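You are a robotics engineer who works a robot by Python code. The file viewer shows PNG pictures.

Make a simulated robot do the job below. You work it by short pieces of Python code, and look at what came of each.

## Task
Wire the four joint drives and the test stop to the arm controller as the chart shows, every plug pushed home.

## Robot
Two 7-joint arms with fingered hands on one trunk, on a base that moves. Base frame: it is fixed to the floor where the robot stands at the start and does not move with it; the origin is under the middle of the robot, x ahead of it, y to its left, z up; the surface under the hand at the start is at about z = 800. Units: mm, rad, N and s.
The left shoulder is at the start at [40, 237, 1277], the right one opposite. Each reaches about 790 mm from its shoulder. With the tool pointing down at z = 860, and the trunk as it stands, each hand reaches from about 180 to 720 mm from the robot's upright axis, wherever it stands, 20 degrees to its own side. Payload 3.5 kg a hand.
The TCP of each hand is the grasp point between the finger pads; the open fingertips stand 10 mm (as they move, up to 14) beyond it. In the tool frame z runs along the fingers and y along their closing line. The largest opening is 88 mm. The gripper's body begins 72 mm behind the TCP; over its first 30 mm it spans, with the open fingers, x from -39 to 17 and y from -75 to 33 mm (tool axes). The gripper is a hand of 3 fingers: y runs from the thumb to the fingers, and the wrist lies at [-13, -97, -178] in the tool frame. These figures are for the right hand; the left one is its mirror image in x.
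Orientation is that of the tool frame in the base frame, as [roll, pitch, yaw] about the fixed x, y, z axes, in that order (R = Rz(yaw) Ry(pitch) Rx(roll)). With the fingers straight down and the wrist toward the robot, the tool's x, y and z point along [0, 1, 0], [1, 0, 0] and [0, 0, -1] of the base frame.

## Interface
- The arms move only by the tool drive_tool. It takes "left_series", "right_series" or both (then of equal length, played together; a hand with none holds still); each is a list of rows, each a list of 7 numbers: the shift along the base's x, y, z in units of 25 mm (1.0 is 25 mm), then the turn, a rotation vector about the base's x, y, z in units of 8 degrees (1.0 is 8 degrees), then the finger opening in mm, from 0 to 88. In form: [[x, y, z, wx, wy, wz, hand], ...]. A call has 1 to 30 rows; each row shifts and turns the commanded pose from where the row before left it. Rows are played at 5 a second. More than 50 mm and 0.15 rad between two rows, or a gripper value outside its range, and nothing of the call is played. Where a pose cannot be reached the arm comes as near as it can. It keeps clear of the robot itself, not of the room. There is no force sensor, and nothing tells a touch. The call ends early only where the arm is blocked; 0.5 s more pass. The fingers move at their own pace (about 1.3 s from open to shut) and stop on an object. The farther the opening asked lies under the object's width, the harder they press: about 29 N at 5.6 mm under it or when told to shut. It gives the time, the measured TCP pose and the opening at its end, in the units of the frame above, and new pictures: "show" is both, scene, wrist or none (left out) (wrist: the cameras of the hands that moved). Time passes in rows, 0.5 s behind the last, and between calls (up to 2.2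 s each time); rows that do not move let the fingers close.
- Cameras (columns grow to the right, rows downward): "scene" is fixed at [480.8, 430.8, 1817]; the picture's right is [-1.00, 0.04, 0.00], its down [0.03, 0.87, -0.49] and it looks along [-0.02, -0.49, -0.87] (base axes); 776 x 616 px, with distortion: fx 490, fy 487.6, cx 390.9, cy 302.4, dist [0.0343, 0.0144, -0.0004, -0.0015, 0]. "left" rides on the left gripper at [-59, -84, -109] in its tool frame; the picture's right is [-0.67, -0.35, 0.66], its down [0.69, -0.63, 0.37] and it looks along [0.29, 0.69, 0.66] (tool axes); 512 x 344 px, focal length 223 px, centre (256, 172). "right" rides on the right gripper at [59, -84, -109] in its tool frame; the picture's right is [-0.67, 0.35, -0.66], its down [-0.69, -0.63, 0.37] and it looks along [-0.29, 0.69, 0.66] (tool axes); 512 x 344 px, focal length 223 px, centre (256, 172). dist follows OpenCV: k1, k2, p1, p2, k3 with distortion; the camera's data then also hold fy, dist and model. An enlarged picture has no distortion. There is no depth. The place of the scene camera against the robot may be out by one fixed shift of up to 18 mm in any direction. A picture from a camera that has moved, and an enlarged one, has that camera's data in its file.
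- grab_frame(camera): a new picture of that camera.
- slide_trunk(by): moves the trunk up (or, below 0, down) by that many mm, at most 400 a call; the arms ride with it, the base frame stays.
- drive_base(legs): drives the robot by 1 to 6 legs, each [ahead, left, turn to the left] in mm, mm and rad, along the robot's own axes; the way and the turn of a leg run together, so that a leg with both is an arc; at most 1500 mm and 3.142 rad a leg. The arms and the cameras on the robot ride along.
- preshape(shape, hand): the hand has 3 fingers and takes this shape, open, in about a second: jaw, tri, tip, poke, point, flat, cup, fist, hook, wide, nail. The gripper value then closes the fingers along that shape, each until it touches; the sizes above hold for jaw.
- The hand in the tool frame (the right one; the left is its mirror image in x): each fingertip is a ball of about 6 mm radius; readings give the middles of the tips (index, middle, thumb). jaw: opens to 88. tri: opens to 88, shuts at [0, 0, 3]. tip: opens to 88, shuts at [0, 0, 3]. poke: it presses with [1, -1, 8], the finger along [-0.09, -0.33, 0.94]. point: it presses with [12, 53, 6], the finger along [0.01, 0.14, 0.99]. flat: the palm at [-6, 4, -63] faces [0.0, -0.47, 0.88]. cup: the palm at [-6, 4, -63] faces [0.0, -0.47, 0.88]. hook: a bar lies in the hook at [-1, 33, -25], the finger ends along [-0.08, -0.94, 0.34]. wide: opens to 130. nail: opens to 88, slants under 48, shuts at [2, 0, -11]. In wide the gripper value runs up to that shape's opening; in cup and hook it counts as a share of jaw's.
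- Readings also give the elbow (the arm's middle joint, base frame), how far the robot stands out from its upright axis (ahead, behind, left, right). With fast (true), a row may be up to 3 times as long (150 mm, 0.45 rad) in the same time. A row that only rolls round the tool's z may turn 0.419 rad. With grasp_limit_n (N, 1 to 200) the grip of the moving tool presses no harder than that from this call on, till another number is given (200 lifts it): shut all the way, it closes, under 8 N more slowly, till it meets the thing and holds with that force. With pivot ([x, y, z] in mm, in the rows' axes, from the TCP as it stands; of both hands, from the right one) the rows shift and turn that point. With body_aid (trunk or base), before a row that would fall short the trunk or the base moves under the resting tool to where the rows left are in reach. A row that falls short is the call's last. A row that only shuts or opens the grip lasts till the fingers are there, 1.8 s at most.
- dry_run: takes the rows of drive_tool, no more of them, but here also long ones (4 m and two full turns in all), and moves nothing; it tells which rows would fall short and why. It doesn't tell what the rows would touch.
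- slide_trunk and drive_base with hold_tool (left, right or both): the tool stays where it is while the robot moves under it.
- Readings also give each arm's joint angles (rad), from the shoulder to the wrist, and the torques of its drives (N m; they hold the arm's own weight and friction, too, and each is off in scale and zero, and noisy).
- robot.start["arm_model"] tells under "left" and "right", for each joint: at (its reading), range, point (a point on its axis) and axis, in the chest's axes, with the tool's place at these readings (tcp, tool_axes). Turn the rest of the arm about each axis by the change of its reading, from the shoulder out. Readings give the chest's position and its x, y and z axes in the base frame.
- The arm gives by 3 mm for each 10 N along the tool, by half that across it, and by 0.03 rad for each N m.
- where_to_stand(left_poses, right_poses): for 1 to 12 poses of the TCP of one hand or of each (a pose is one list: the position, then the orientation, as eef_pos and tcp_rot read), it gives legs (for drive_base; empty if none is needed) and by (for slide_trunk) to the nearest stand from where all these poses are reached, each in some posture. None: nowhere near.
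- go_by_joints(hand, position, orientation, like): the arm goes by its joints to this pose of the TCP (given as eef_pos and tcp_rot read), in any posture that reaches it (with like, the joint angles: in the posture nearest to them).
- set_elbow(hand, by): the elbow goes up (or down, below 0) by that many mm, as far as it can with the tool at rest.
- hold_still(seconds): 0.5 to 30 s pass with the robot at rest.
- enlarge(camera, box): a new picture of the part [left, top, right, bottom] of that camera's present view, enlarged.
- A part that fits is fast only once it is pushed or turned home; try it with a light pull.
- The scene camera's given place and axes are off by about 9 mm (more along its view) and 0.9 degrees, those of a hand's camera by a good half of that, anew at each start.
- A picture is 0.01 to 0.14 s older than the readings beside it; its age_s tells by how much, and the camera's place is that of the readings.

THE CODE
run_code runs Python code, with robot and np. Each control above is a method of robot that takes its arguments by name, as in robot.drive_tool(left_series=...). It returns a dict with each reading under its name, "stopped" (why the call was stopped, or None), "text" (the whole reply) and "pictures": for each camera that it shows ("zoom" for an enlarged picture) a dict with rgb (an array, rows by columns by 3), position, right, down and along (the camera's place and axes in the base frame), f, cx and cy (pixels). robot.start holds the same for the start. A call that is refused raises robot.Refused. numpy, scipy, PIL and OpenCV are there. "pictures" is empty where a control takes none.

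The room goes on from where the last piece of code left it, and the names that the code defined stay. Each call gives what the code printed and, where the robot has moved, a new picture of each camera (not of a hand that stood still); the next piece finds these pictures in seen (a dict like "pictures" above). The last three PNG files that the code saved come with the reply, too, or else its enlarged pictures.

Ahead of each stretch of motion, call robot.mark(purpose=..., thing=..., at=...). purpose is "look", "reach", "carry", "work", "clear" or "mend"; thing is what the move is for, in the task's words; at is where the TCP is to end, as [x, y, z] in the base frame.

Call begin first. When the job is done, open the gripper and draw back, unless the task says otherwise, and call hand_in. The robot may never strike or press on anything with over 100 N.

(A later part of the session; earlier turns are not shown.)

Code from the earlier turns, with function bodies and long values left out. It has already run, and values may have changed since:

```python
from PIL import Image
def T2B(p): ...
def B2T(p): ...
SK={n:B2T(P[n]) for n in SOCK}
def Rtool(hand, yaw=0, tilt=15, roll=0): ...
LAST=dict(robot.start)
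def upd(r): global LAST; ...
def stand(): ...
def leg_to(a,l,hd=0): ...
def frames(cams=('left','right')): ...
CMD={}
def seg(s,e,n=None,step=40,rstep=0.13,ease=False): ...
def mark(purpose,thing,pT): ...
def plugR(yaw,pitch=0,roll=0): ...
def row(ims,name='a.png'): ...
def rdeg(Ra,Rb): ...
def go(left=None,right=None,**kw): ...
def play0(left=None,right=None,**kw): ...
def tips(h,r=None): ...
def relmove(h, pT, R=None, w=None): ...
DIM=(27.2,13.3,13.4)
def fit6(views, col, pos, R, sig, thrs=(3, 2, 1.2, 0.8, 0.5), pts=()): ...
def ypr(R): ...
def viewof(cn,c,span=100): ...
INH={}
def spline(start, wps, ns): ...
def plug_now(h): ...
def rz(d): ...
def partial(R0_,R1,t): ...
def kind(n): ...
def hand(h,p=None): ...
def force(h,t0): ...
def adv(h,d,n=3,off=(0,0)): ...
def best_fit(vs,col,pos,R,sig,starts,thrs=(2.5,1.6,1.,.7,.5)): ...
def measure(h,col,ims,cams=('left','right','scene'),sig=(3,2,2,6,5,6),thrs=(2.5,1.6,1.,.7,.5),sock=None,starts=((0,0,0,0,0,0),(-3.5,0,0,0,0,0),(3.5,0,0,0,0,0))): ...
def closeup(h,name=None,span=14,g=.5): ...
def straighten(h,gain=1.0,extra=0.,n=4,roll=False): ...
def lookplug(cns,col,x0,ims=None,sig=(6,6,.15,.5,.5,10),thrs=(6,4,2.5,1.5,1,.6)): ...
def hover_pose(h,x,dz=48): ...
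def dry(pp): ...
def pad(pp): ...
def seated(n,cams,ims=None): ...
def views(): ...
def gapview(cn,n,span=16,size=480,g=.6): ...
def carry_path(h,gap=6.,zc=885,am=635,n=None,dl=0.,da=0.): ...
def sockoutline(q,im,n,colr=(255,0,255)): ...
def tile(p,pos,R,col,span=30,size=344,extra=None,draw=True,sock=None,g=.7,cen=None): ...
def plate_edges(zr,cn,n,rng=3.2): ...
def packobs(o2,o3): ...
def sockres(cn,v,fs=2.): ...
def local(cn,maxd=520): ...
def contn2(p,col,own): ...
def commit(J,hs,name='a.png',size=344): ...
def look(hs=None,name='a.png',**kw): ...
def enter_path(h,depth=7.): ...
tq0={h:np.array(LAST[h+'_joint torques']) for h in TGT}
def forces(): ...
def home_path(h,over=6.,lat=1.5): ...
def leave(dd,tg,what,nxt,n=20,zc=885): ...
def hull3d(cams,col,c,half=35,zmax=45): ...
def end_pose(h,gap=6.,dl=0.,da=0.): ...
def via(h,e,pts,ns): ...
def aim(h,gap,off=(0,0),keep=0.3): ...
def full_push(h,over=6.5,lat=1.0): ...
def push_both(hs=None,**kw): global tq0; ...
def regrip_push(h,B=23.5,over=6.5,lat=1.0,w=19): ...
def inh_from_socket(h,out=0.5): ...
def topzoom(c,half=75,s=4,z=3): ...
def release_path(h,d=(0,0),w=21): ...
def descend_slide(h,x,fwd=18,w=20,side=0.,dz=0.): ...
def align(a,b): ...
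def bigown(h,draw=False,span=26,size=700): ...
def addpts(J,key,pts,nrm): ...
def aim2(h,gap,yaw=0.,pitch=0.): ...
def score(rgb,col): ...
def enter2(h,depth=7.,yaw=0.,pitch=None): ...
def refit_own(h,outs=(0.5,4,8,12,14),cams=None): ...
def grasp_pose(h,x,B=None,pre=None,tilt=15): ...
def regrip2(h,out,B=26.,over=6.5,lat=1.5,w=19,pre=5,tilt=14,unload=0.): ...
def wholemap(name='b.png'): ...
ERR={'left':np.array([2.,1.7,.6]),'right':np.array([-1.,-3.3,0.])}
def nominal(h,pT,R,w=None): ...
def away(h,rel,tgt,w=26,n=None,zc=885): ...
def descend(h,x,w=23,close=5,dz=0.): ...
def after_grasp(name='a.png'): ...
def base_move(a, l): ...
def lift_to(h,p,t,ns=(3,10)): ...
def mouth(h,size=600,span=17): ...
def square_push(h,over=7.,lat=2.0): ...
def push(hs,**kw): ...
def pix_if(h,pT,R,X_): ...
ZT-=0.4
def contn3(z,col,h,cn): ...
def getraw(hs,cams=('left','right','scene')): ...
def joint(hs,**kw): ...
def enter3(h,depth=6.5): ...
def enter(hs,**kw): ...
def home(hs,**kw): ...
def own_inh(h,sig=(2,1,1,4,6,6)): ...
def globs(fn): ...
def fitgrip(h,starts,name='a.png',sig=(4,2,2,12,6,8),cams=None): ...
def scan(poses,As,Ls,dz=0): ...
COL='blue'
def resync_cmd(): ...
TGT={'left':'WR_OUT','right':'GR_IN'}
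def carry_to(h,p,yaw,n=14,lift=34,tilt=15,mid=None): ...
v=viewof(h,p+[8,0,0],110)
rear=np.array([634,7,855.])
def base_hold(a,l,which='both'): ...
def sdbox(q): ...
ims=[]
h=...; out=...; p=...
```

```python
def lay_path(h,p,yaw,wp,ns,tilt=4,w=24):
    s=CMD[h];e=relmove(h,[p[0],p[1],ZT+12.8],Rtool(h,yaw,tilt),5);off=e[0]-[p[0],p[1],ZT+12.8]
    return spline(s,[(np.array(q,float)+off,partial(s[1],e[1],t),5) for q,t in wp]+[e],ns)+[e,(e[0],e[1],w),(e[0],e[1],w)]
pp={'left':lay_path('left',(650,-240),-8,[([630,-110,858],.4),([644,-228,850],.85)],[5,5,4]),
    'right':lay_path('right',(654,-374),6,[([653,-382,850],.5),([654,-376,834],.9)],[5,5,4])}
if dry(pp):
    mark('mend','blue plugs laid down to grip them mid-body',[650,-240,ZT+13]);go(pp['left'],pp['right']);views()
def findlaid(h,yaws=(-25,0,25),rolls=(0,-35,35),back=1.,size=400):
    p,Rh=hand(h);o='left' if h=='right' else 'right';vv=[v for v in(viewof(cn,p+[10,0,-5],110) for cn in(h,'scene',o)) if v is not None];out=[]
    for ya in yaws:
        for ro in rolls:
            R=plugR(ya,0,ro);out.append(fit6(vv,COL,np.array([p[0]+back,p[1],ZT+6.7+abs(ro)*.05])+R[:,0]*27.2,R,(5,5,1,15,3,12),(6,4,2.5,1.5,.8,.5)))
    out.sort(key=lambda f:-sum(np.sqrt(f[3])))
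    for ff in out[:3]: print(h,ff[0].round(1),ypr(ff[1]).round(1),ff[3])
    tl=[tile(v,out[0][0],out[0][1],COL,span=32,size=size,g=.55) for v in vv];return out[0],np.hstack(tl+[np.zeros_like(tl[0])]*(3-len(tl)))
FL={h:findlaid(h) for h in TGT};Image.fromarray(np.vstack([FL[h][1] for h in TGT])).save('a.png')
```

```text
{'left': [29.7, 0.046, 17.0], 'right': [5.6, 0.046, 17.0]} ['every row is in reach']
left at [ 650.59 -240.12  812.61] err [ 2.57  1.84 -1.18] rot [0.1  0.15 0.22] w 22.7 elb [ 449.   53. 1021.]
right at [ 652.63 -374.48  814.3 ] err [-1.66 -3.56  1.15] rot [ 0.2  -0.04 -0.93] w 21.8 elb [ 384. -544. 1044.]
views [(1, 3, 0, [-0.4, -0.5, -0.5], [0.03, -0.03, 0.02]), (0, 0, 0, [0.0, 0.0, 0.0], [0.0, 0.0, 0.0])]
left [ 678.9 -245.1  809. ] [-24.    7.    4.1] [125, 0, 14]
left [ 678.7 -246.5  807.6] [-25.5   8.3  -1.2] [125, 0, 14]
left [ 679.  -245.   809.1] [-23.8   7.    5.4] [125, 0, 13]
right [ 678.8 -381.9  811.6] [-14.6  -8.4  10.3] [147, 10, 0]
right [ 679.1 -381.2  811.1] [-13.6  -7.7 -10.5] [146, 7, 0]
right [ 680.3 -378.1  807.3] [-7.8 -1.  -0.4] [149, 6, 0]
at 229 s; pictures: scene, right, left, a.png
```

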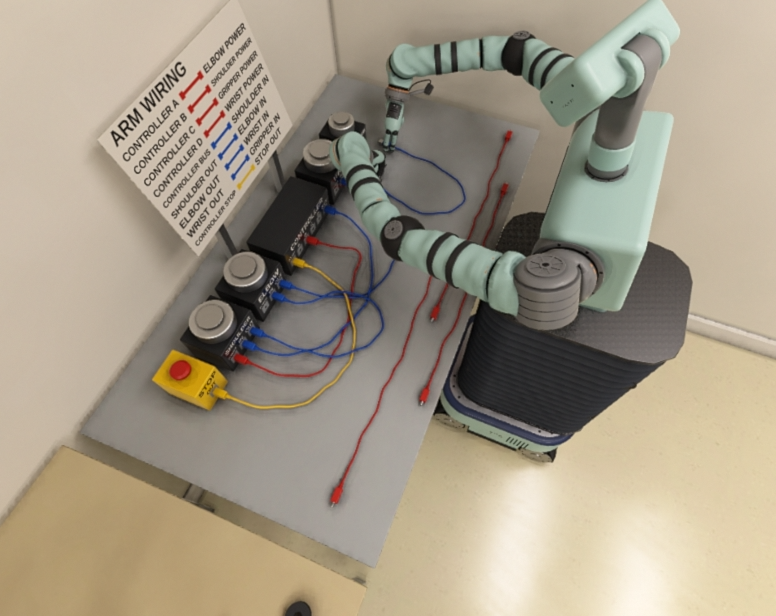

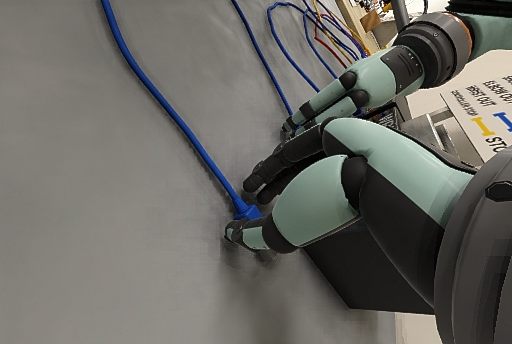

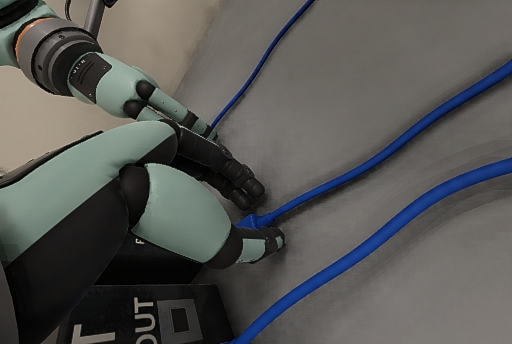

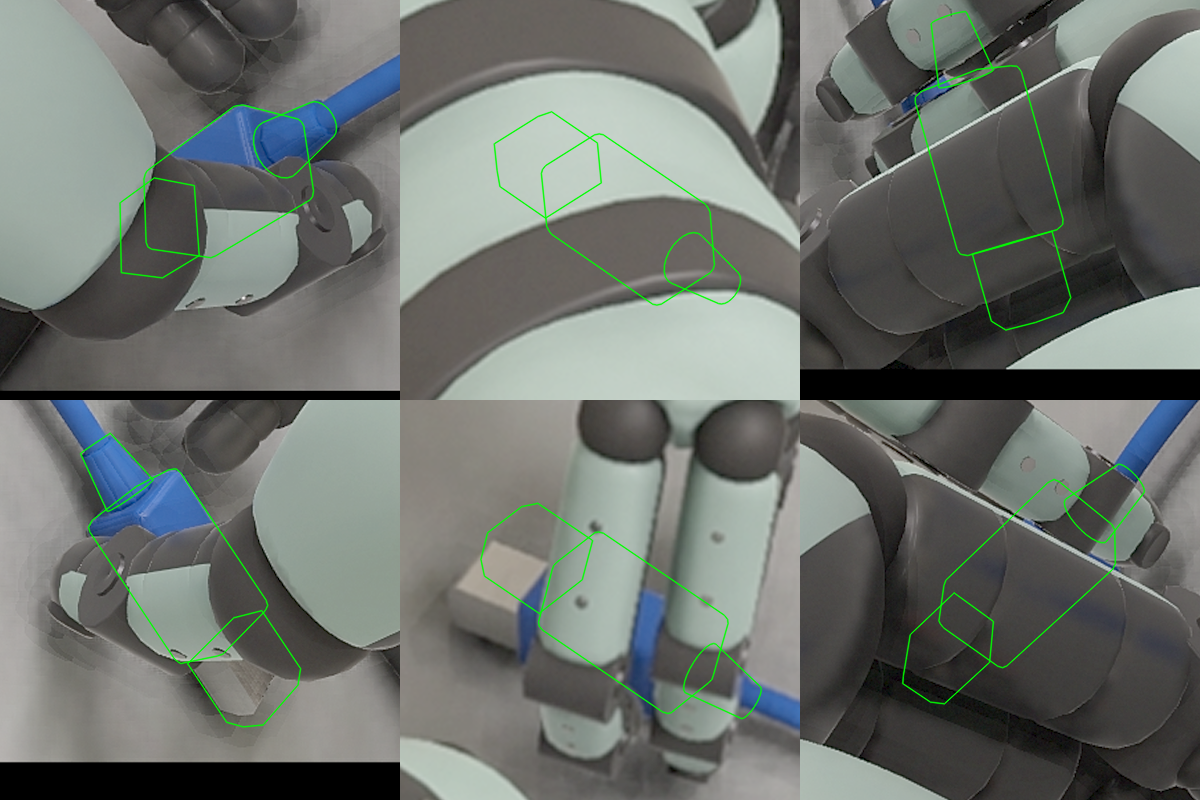

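```python
ims=[];X={}
X['left']=lookplug(['left'],'blue',[680,-244,-19],ims,sig=(4,4,.15,2,.7,10),thrs=(4,2.5,1.5,1,.6));X['right']=lookplug(['right'],'blue',[680,-378,-8],ims,sig=(4,4,.15,2,.7,10),thrs=(4,2.5,1.5,1,.6))
x=X['right'];ims.append(tile(viewof('scene',np.array([668,-376,808.]),100),np.array([x[0],x[1],ZT+6.7]),plugR(x[2]),'blue',span=42))
row(ims);print([tips(h).round(1) for h in TGT])
```

```text
['left'] blue [ 681.65 -247.46  -20.92] z 6.7 n [135]
['right'] blue [ 679.79 -378.9    -7.39] z 6.7 n [158]
[array([[ 642.4, -257.9,  810.5],
       [ 656.3, -259.1,  810.7],
       [ 652.2, -221.5,  810.8]]), array([[ 645.8, -357. ,  811.4],
       [ 660.4, -355.5,  810.1],
       [ 655.5, -393.4,  811.6]])]
at 229 s; pictures: a.png
```

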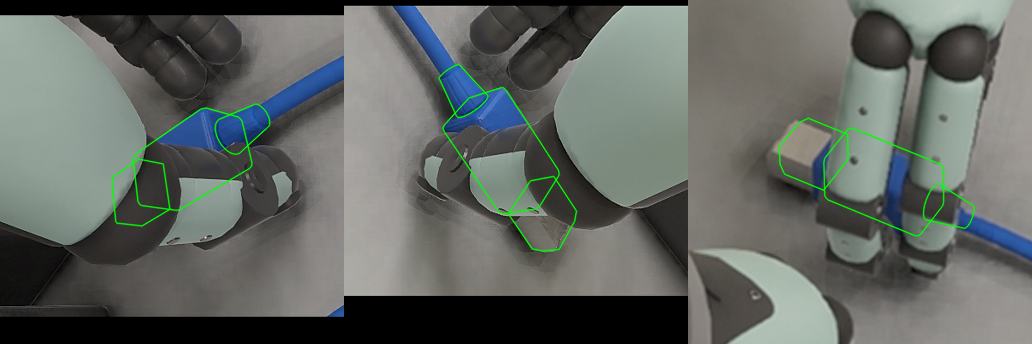

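```python
BACK=19.;PREYAW=0.;GH=10.0
def grasp_pose(h,x,B=None,pre=None,tilt=12):
    B=BACK if B is None else B;pre=PREYAW if pre is None else pre
    d=plugR(x[2])[:,0];sg=1 if h=='left' else -1
    return np.array([x[0],x[1],ZT+GH])-B*d,Rtool(h,x[2]-sg*pre,tilt)
pp={}
for h in TGT:
    p,R=grasp_pose(h,X[h],pre=-2 if h=='left' else 0);e=relmove(h,p,R,24);pp[h]=seg(CMD[h],e,n=3)+[e,(e[0],e[1],5),(e[0],e[1],5),(e[0],e[1],5)]
if dry(pp):
    mark('mend','blue plugs gripped anew',pp['left'][-1][0]);go(pp['left'],pp['right']);after_grasp()
for p,ya in(([665,-375,845],-8),([660,-380,850],-12),([670,-370,840],0),([660,-380,865],-8)):
    print(p,ya,[pix_if('right',np.array(p,float),Rtool('right',ya,12),SK['WR_OUT']+d) for d in([0,0,0],[-35,0,0])])
```

```text
{'left': [4.6, 0.078, 7.0], 'right': [3.0, 0.09, 7.0]} ['every row is in reach']
left at [ 663.25 -239.78  811.49] err [ 1.6   2.59 -0.18] rot [ 0.02  0.15 -0.01] w 9.8 elb [ 447.   44. 1021.]
right at [ 660.55 -376.38  811.22] err [-2.06 -3.48  1.04] rot [ 0.49 -0.15 -0.67] w 10.2 elb [ 356. -573. 1045.]
views [(1, 4, 0, [0.2, -0.2, -0.0], [0.01, 0.01, -0.02]), (0, 1, 0, [0.5, 0.0, -0.2], [0.0, 0.08, 0.02])]
left tcp-target [-1.  1.  0.] [[-4.9, 10.8, 3.1], [8.9, 11.1, 2.8], [-0.4, -9.7, 1.7]] tip heights [6.  9.1 8.3]
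  plug [ 682.2 -245.6  808.1] ypr [-17.3   1.1   0.5] [209] in tool [19.  -0.8  7.3] yaw change 3.6
right tcp-target [-0.1  0.1  0.6] [[4.6, 10.6, 2.7], [-9.7, 10.1, 2.7], [-0.7, -9.3, 2.1]] tip heights [ 7.  10.   8.6]
  plug [ 681.1 -378.4  808.2] ypr [-8.6  0.9 -0.9] [190] in tool [-19.1   0.4   7.9] yaw change -1.2
[665, -375, 845] -8 [(array([307., 131.]), 289), (array([293., 109.]), 274)]
[660, -380, 850] -12 [(array([302., 125.]), 295), (array([288., 103.]), 278)]
[670, -370, 840] 0 [(array([315., 146.]), 286), (array([303., 122.]), 272)]
[660, -380, 865] -8 [(array([295., 137.]), 303), (array([282., 116.]), 288)]
at 232 s; pictures: scene, right, left, a.png
```

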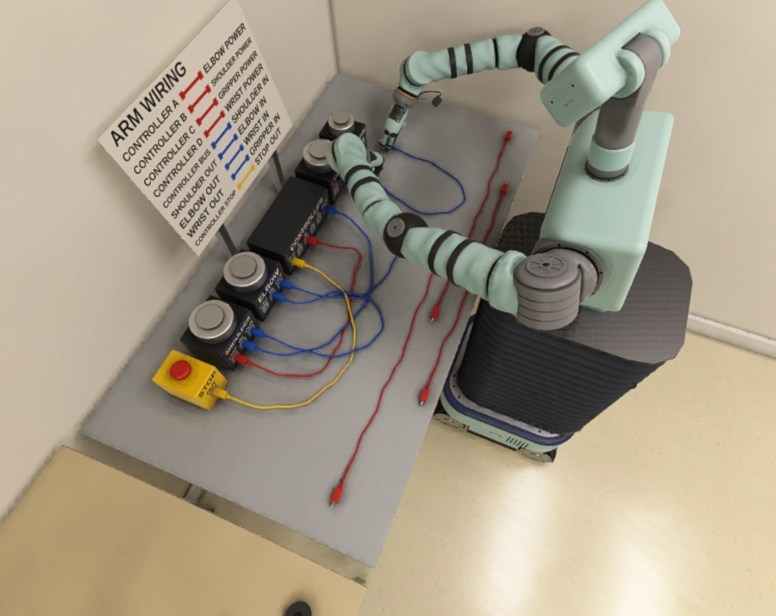

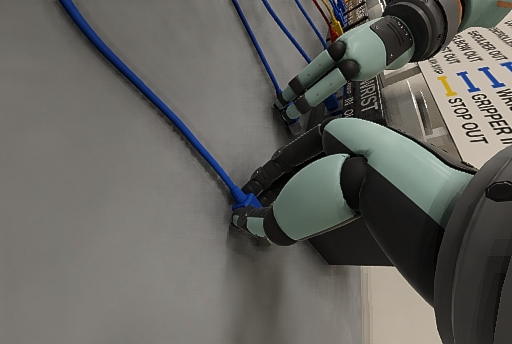

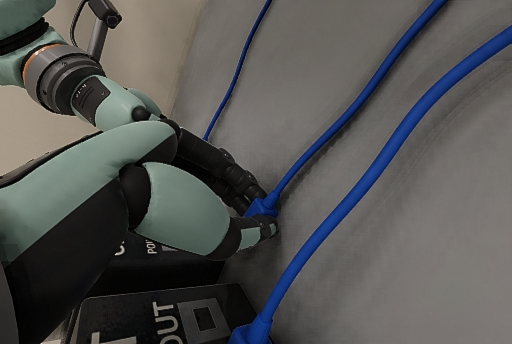

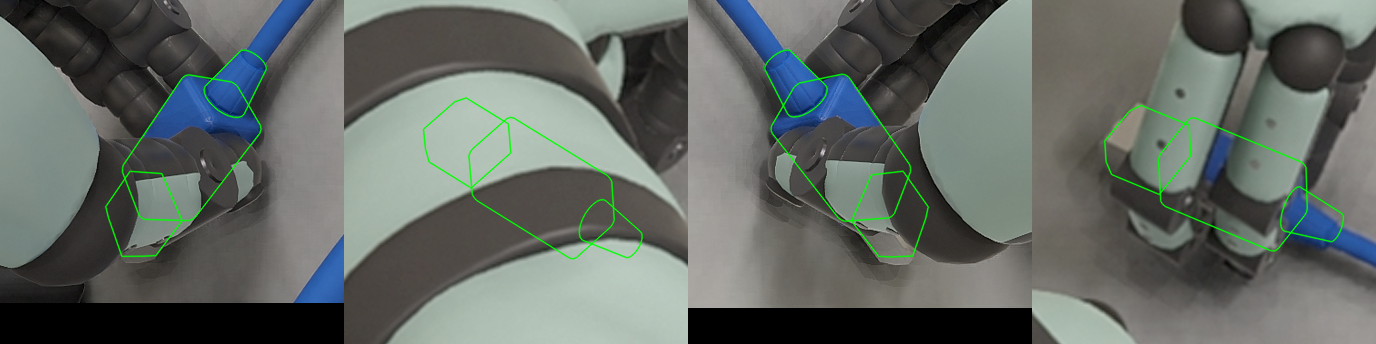

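```python
h='left';s=CMD[h];e=end_pose(h,5.);e=(e[0]+[0,0,.5],e[1],5)
pp={h:spline(s,[(s[0]+[1,1,14],partial(s[1],e[1],.12),5),(e[0]+[-5,-4,0],partial(s[1],e[1],.85),5),e],[3,5,3])}
h='right';s=CMD[h];e=relmove(h,[648,-368,843],Rtool(h,-10,12));pp[h]=spline(s,[(s[0]+[-2,1,14],partial(s[1],e[1],.2),5),e],[3,6])
if dry(pp):
    mark('carry','blue plug to WRIST OUT',pp['left'][-1][0]);r=go(pp['left'],pp['right']);J=look(['left'],sig=(1.5,.8,.8,5,5,5));row(mouth('left'),'b.png');print([LAST[h+'_fingertips'] for h in TGT])
```

```text
Traceback (most recent call last):
  File "code128", line 4, in <module>
    if dry(pp):
       ~~~^^^^
  File "code47", line 22, in dry
    d=robot.dry_run(**{h+'_series':rows_from(pp[h],CMD[h]) for h in pp});t=d['text'].split('\n');bad=[x for x in t if 'fingertips' not in x]
Refused: give rows for one hand, or as many for the one as for the other
at 232 s; pictures: none, as the robot has not moved
```

```python
pp['right']+= [pp['right'][-1]]*2
if dry(pp):
    mark('carry','blue plug to WRIST OUT',pp['left'][-1][0]);r=go(pp['left'],pp['right']);J=look(['left'],sig=(1.5,.8,.8,5,5,5));row(mouth('left'),'b.png');print([LAST[h+'_fingertips'] for h in TGT])
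```

```text
{'left': [5.9, 0.056, 11.0], 'right': [5.2, 0.008, 11.0]} ['every row is in reach']
left at [ 680.74 -219.91  838.95] err [ 2.96  1.07 -0.76] rot [0.22 0.01 0.19] w 10.7 elb [ 461.   96. 1025.]
right at [ 648.05 -369.3   841.53] err [-1.7  -4.71  0.23] rot [ 0.45  0.14 -0.57] w 10.2 elb [ 349. -582. 1070.]
views [(0, 5, 0, [-0.2, -0.8, -0.9], [0.08, 0.0, 0.05]), (1, 6, 0, [0.2, 0.2, 0.0], [-0.04, 0.07, 0.07])]
left WR_OUT front [-17.   -2.3   1.6] tip [-4.  -2.5  2.3] ypr [-0.7 -3.1  1.2] sd [0.26 0.4  0.4 ] [245, 103, 0] in tool [19.4 -0.2  6.6] view [-0.2 -0.7 -0.6] [0.07 0.02 0.11]
[[[-5.5, 11.7, 3.0], [7.9, 11.9, 3.7], [-0.4, -9.7, 1.7]], [[4.6, 10.6, 2.7], [-9.7, 10.1, 2.7], [-0.7, -9.3, 2.1]]]
at 234 s; pictures: scene, right, left, a.png, b.png
```

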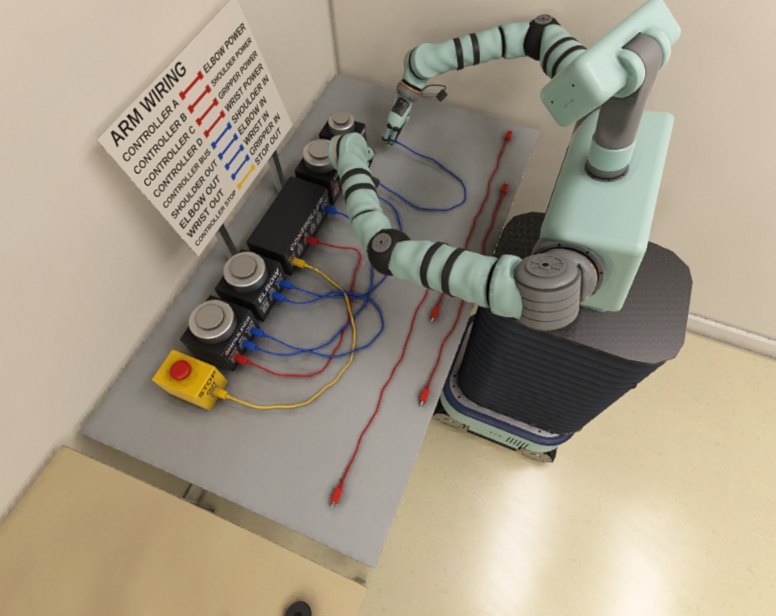

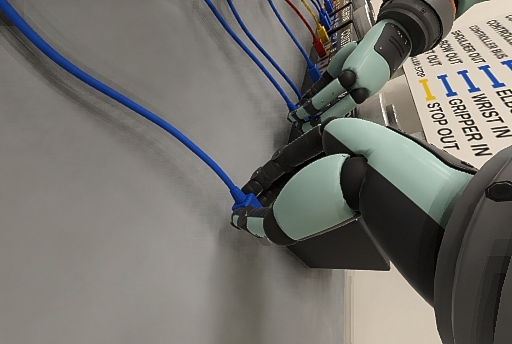

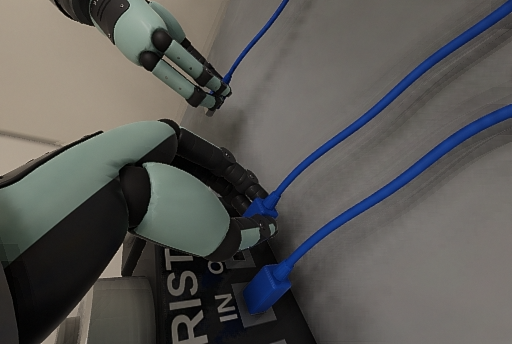

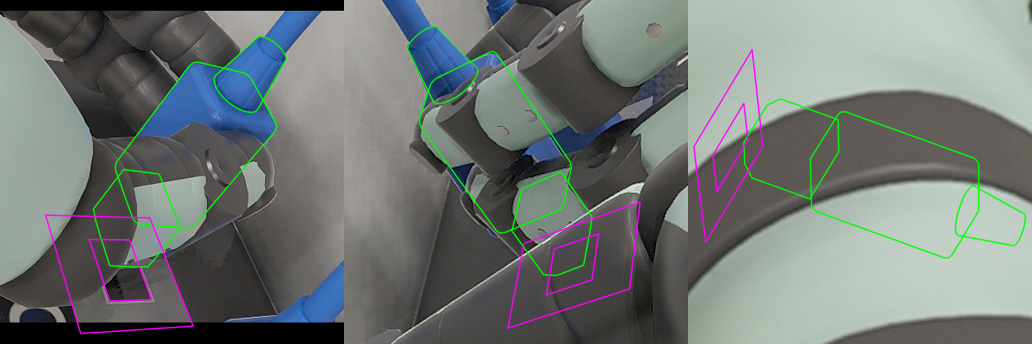

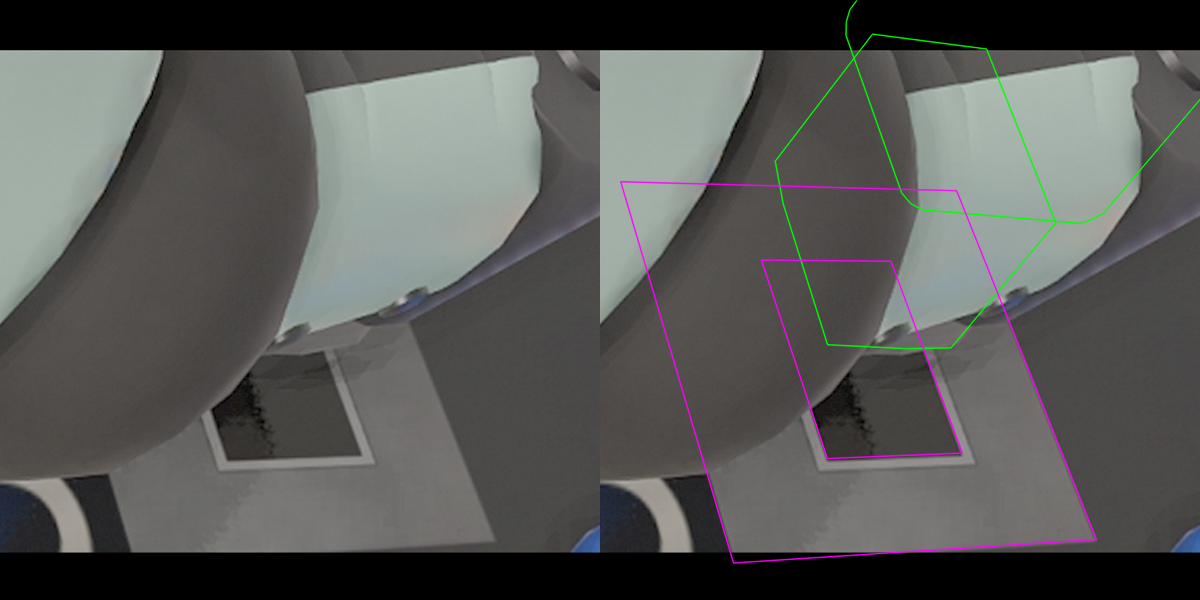

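```python
h='left';e=aim2(h,2.2,0,-1.);mark('work','blue plug into WRIST OUT',e[0]+[11,0,0]);go(seg(CMD[h],e,n=2));J=look([h],sig=(1,.6,.6,3,3,3));row(mouth(h),'b.png')
```

```text
left at [ 681.49 -216.22  839.96] err [1.88 2.64 1.35] rot [ 0.11 -0.11  0.31] w 10.7 elb [ 459.   95. 1026.]
views [(0, 3, 0, [0.3, -0.5, 0.4], [0.05, 0.02, -0.01]), (1, 6, 0, [0.3, 0.2, 0.0], [-0.05, 0.07, 0.06])]
left WR_OUT front [-15.3   0.8   0.2] tip [-2.2  0.9  0.5] ypr [ 0.3 -1.3 -0.3] sd [0.31 0.4  0.41] [247, 102, 0] in tool [19.5 -0.   6.7] view [ 0.3 -0.1  1.2] [0.02 0.03 0.03]
at 235 s; pictures: scene, left, a.png, b.png
```

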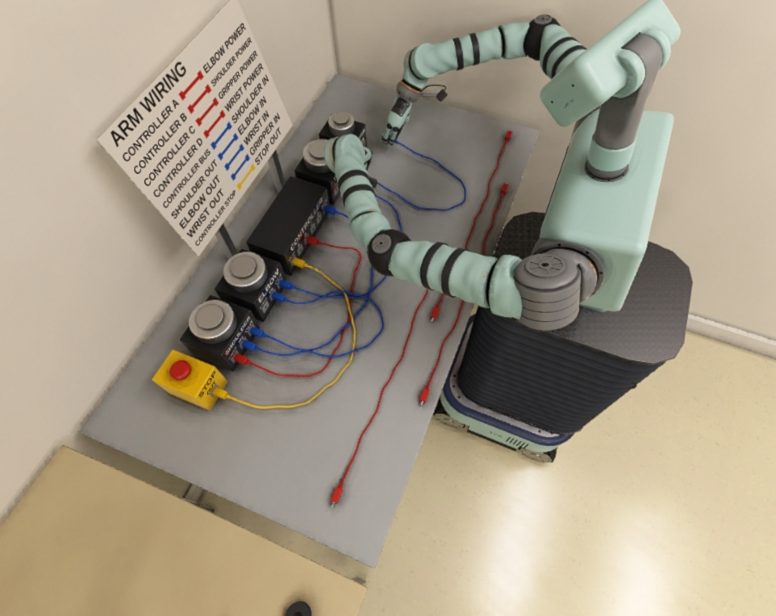

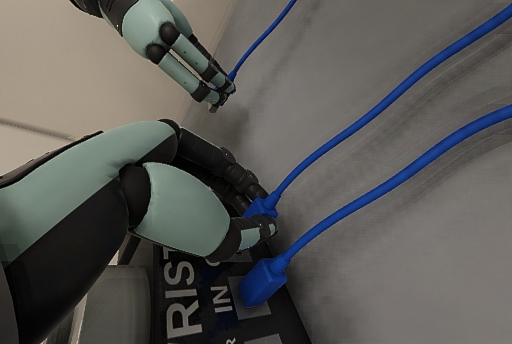

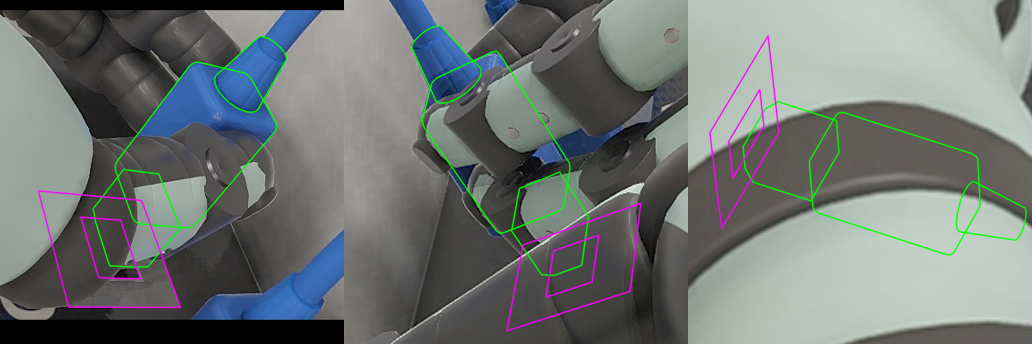

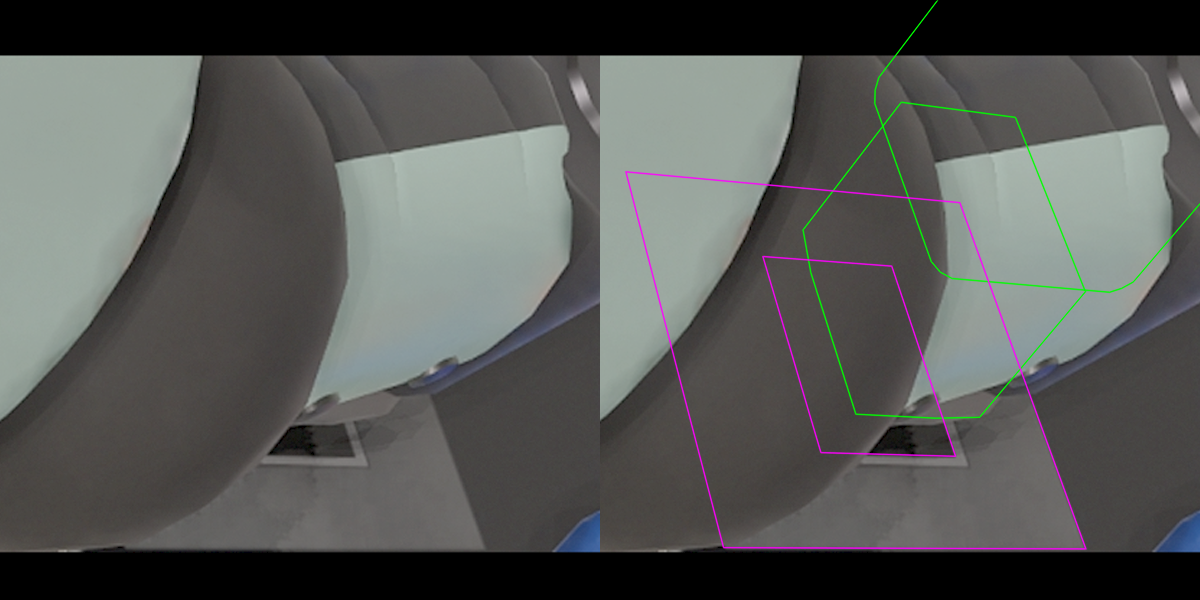

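```python
h='left';J=enter([h],depth=11);print(LAST['left_fingertips'])
```

```text
left at [ 692.42 -219.01  839.99] err [-0.35  0.75  1.92] rot [0.06 0.14 0.28] w 10.0 elb [ 461.   80. 1028.]
views [(0, 4, 0, [0.0, -0.2, 0.0], [0.01, 0.0, 0.01]), (1, 9, 0, [0.5, 0.2, -0.1], [-0.06, 0.06, 0.01])]
left WR_OUT front [-6.1 -0.4  0.7] tip [7.  0.4 0.9] ypr [ 3.7 -0.7 -0.2] sd [0.26 0.46 0.48] [247, 92, 0] in tool [17.9 -0.9  6.5] view [ 0.1 -0.1  0.3] [0.   0.02 0.04]
left F [ 5.3  0.5 -0.2]
[[-6.1, 11.2, 3.1], [8.2, 9.8, 3.3], [-1.8, -10.0, 1.8]]
at 237 s; pictures: scene, left, a.png
```

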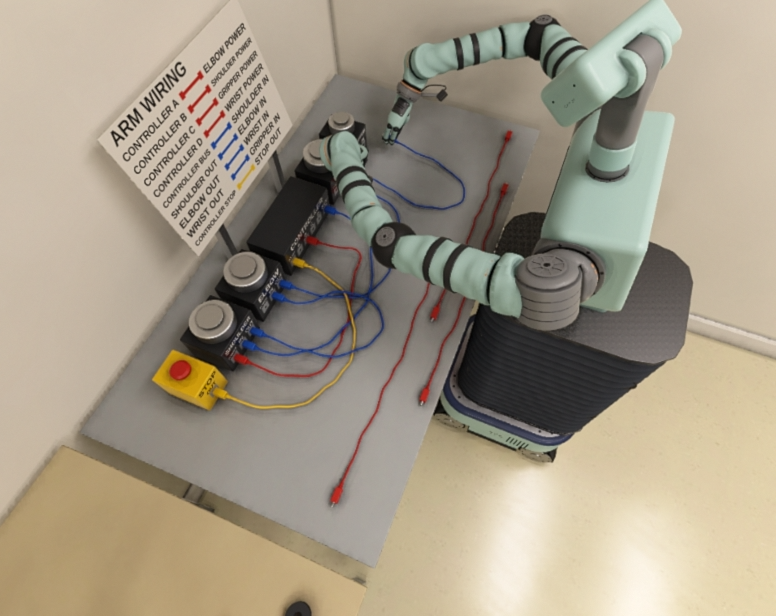

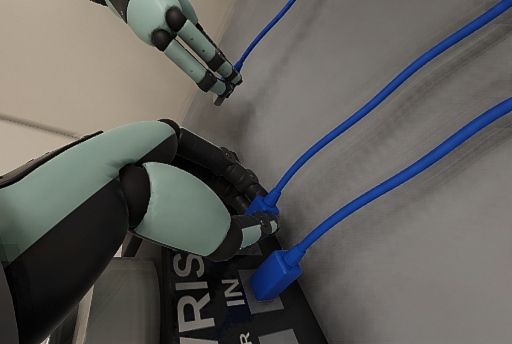

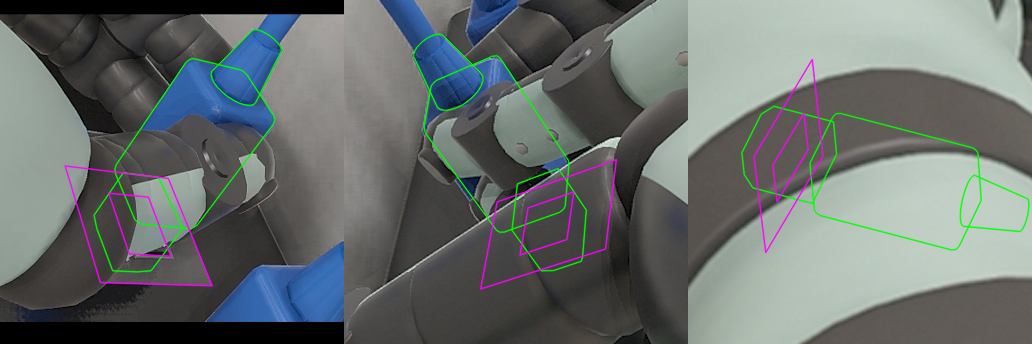

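```python
def press_home(h,out,unload,what,B=25.5,**kw):
    pth=regrip2(h,out,unload=unload,B=B,**kw)
    if dry({h:pth}):
        mark('work',what,pth[-1][0]);go(**{h:pth});views();refit_own(h,(0.5,3.5,7));J=joint([h],sig=(2,1.2,1.2,3,3,4));commit(J,[h]);print('F',force(h,tq0[h])[0].round(1),LAST[h+'_fingertips'])
press_home('left',6.1,2.5,'blue plug pressed home in WRIST OUT')
```

```text
{'left': [3.5, 0.031, 13.0]} ['every row is in reach']
left at [ 692.19 -218.66  838.88] err [-4.01 -0.89  1.24] rot [ 0.22  0.22 -0.34] w 7.5 elb [ 461.   79. 1030.]
views [(0, 3, 0, [0.1, 0.1, -0.5], [-0.02, 0.01, 0.01]), (2, 10, 0, [0.4, 0.7, -0.0], [-0.08, 0.06, 0.05])]
left [-1.13  0.52  0.94] [ 2.78 -0.22  1.51] [170]
left WR_OUT front [-0.6  0.5  0.7] tip [12.4  1.4  1. ] ypr [ 3.9 -1.3  0.4] sd [0.39 0.5  0.59] [211, 18, 0] in tool [22.9 -2.9  7.7] view [ 0.1  0.4 -0.1] [-0.03  0.03  0.03]
F [17.7  2.6  1.5] [[-4.6, 9.2, 3.6], [9.1, 10.6, 4.1], [-1.4, -8.5, 0.6]]
at 242 s; pictures: scene, left, a.png
```

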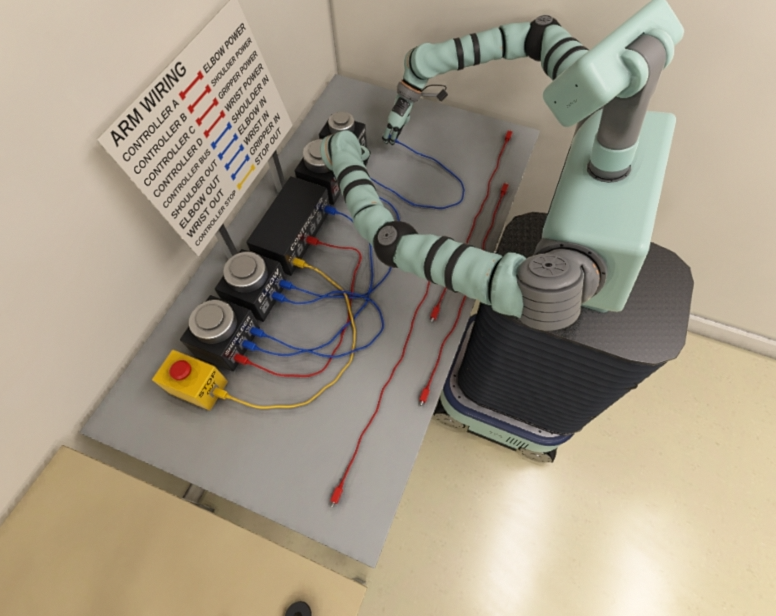

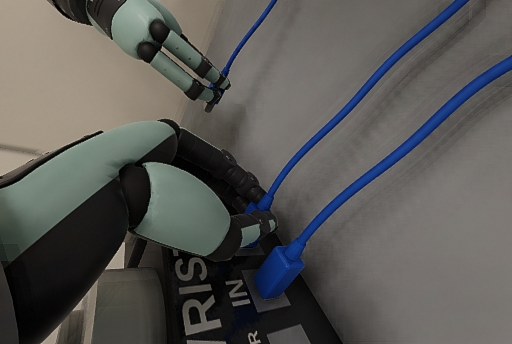

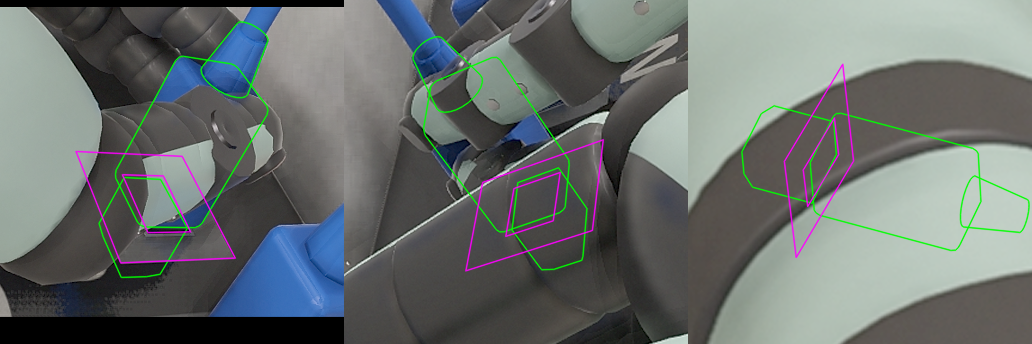

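```python
for p,ya in(([630,-130,872],20),([640,-120,875],16),([620,-110,872],24)):
    print(p,ya,[pix_if('left',np.array(p,float),Rtool('left',ya,12),SK['GR_IN']+d) for d in([0,0,0],[-35,0,0])])
_=own_inh('right');print(ypr(plug_now('right')[1]))
pl_=away('left',release_path('left',(-7.,-1.),w=19),(np.array([630,-125,874.]),Rtool('left',20,12)),w=24,n=11)
h='right';s=CMD[h];e=end_pose(h,5.);pr=[s]*8+spline(s,[(e[0]+[-8,-5,0],partial(s[1],e[1],.85),5),e],[6,3])
pp={'left':pl_,'right':pr}
if dry(pp):
    mark('clear','blue plug in WRIST OUT',pl_[5][0]);r=play0(pl_[:6],None)
    if not r['stopped']:
        mark('carry','blue plug to GRIPPER IN',e[0]);go(pl_[6:],pr[6:]);J=look(['right'],sig=(1.5,.8,.8,5,5,5));row(mouth('right'),'b.png');ims=[];seated('WR_OUT',['scene','left'],ims);row(ims,'c.png')
```

```text
[630, -130, 872] 20 [(array([221., 113.]), 335), (array([234.,  96.]), 317)]
[640, -120, 875] 16 [(array([221., 113.]), 342), (array([234.,  95.]), 325)]
[620, -110, 872] 24 [(array([221.,  98.]), 352), (array([234.,  82.]), 333)]
right in tool [-19.4   0.1   7.5] turned [-0.3 -1.4  0.7] [208]
[-10.68  -0.21  -1.44]
{'left': [15.9, 0.066, 17.0], 'right': [10.9, 0.037, 17.0]} ['every row is in reach']
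left at [ 630.08 -124.14  874.12] err [2.08 2.56 0.72] rot [0.13 0.12 0.08] w 23.4 elb [ 452.  222. 1040.]
right at [ 680.23 -322.29  838.48] err [ 0.15 -4.3   0.37] rot [ 0.46  0.18 -0.81] w 9.9 elb [ 391. -539. 1052.]
views [(2, 13, 1, [-0.2, -0.4, -0.3], [-0.12, -0.03, -0.03]), (0, 13, 0, [1.0, -0.5, -0.3], [0.01, 0.07, -0.02])]
right GR_IN front [-16.6   0.4  -0.3] tip [-3.5  0.7 -0.3] ypr [ 1.3 -0.1 -0.3] sd [0.16 0.27 0.19] [219, 125, 28] in tool [-18.9   0.7   7.8] view [ 0.8 -0.5 -0.3] [-0.01  0.11 -0.05]
WR_OUT front-sock [-0.7  -0.02  0.12] ypr [-0.4 -1.3  0.4] sd 0.61 [0, 138]
at 247 s; pictures: scene, right, left, a.png, b.png, c.png
```

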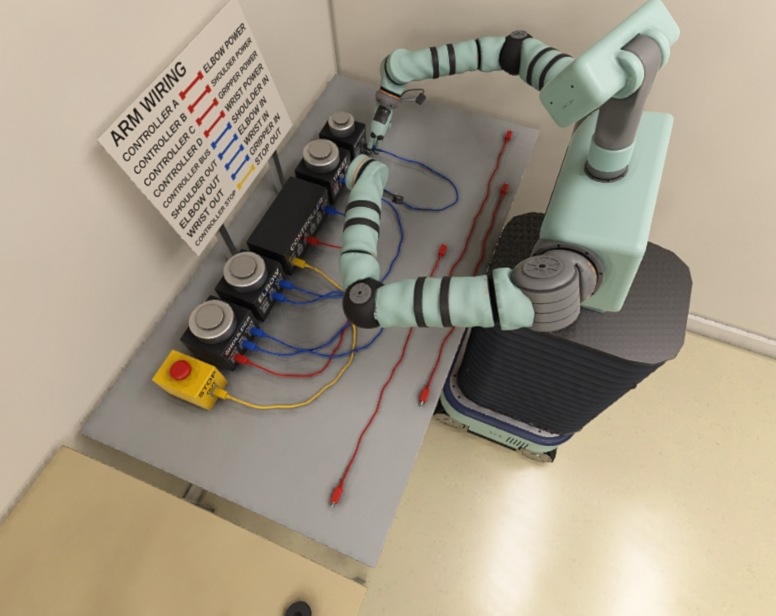

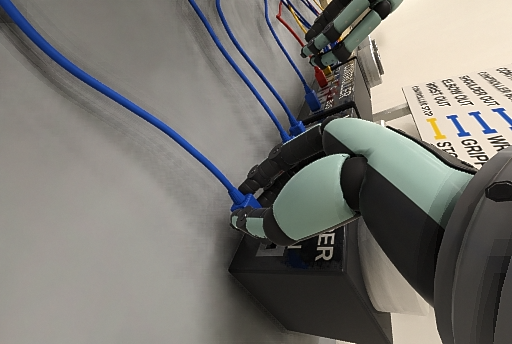

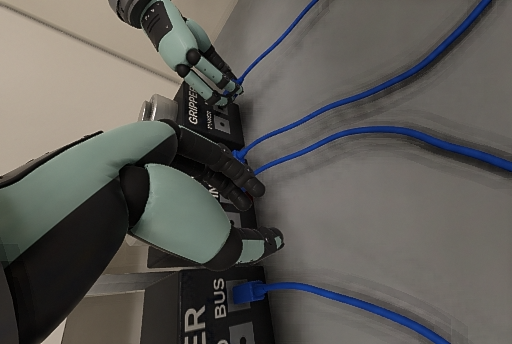

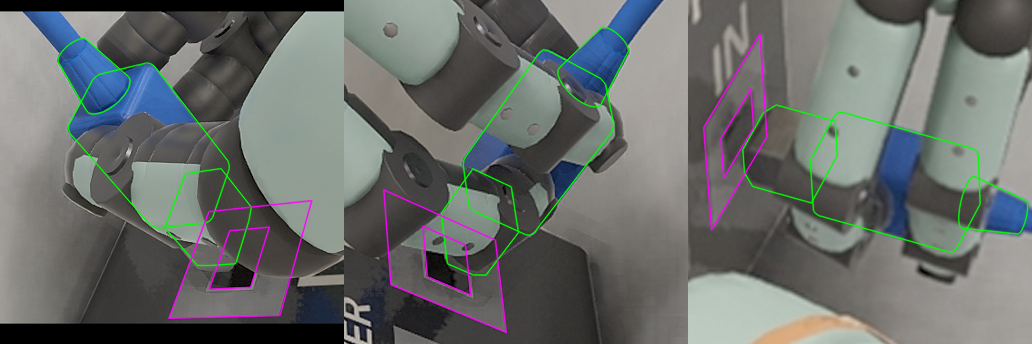

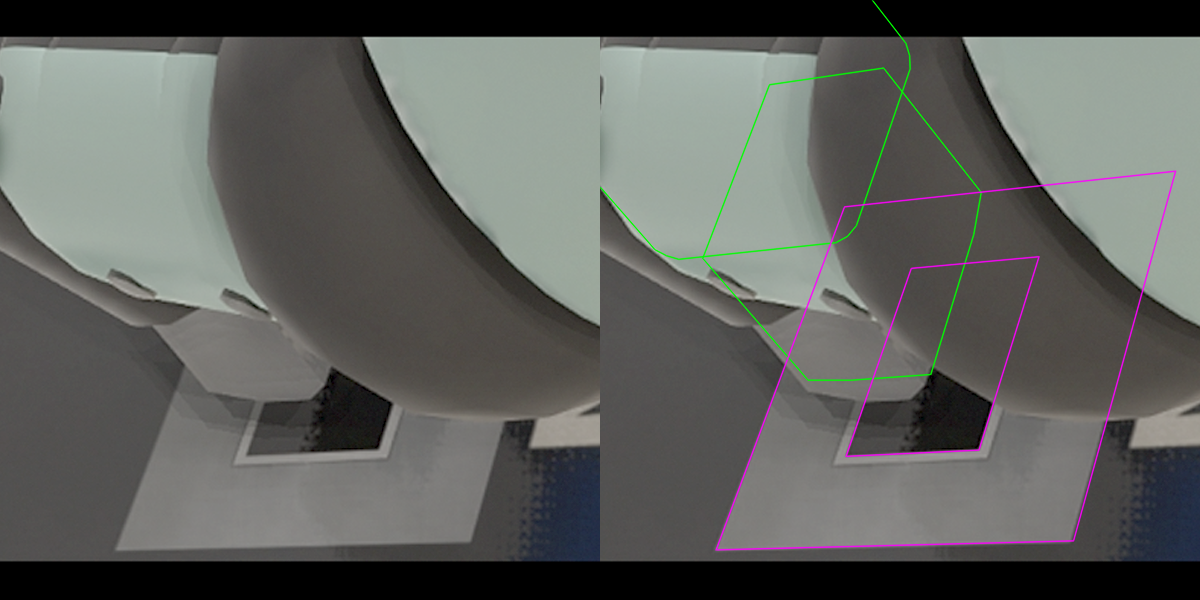

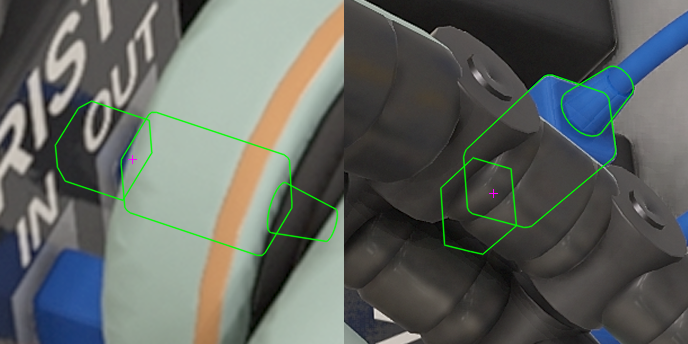

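```python
h='right';pos,R=plug_now(h);p,Rh=hand(h);R2=rz(-1.6)@R;pos2=pos+[0,-.55,0];INH[h]=(Rh.T@(pos2-p),Rh.T@R2)
mark('work','blue plug into GRIPPER IN',p+[14,0,0]);J=enter([h],depth=11);print(LAST['right_fingertips'])
```

```text
right at [ 690.84 -320.28  838.46] err [-3.73 -2.45  0.08] rot [ 0.38  0.25 -0.58] w 9.4 elb [ 402. -530. 1045.]
views [(2, 13, 0, [0.0, -0.1, -1.3], [-0.17, 0.02, 0.02]), (1, 15, 0, [1.5, 0.5, 0.3], [-0.11, 0.16, 0.04])]
right GR_IN front [-6.1  0.7  0.4] tip [ 6.9 -0.5  0.9] ypr [-5.4 -2.1 -1. ] sd [0.13 0.29 0.26] [243, 118, 36] in tool [-17.2  -1.2   6.4] view [1.5 0.7 0.7] [-0.06  0.18  0.04]
right F [ 6.3 -1.7 -0.6]
[[3.8, 10.7, 3.2], [-8.5, 9.8, 3.1], [2.8, -8.8, 2.1]]
at 249 s; pictures: scene, right, a.png
```

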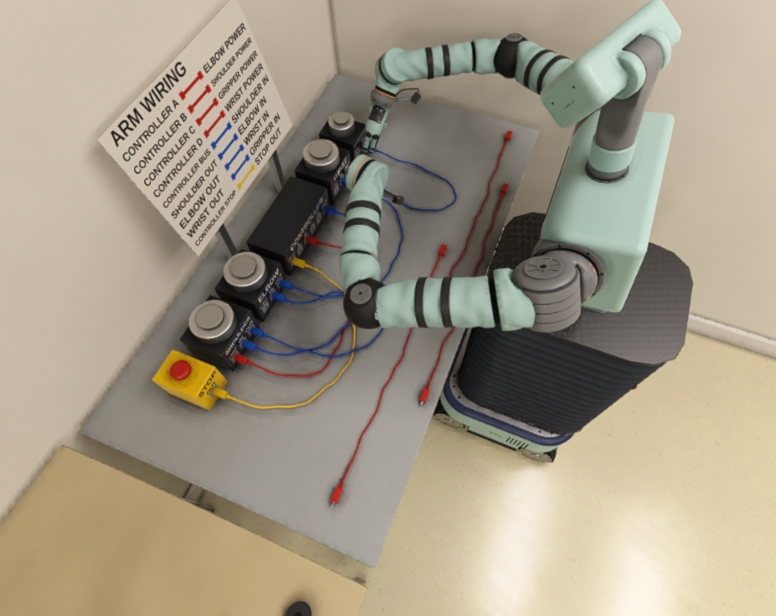

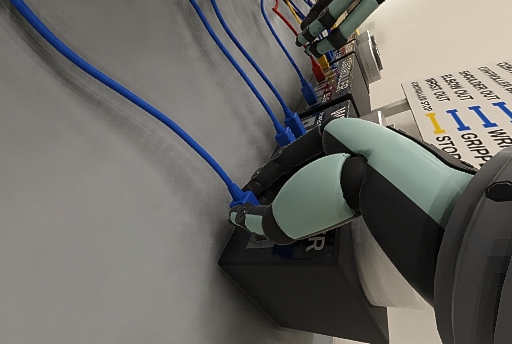

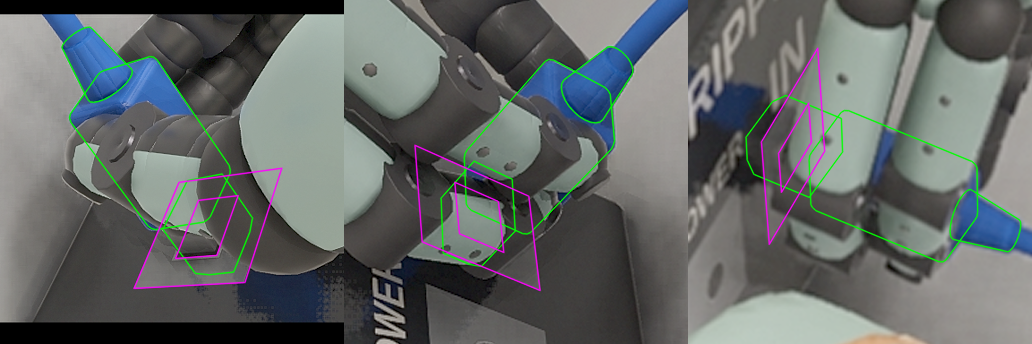

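```python
press_home('right',6.1,2.7,'blue plug pressed home in GRIPPER IN',lat=2.)
wholemap('b.png')
```

```text
{'right': [3.7, 0.03, 13.0]} ['every row is in reach']
right at [ 691.55 -322.06  840.41] err [-5.53 -1.12  2.01] rot [ 0.61  0.29 -0.38] w 6.9 elb [ 402. -525. 1048.]
views [(2, 14, 0, [0.1, -0.1, -1.1], [-0.17, 0.03, 0.01]), (0, 12, 1, [0.3, 1.3, -0.3], [-0.09, 0.0, -0.03])]
right [-1.08 -1.02  0.76] [ 0.34 -1.15 -0.69] [151]
right GR_IN front [-0.3 -0.3 -0.2] tip [12.8 -0.3  0.1] ypr [ 0.1 -1.3 -1.2] sd [0.2  0.24 0.23] [188, 57, 4] in tool [-21.7  -1.2   9.5] view [0.1 1.9 0.6] [ 0.01  0.06 -0.04]
F [11.4 -3.3 -1.6] [[6.3, 8.6, 3.2], [-9.5, 10.8, 4.0], [2.1, -8.9, 2.6]]
at 254 s; pictures: scene, right, a.png, b.png
```

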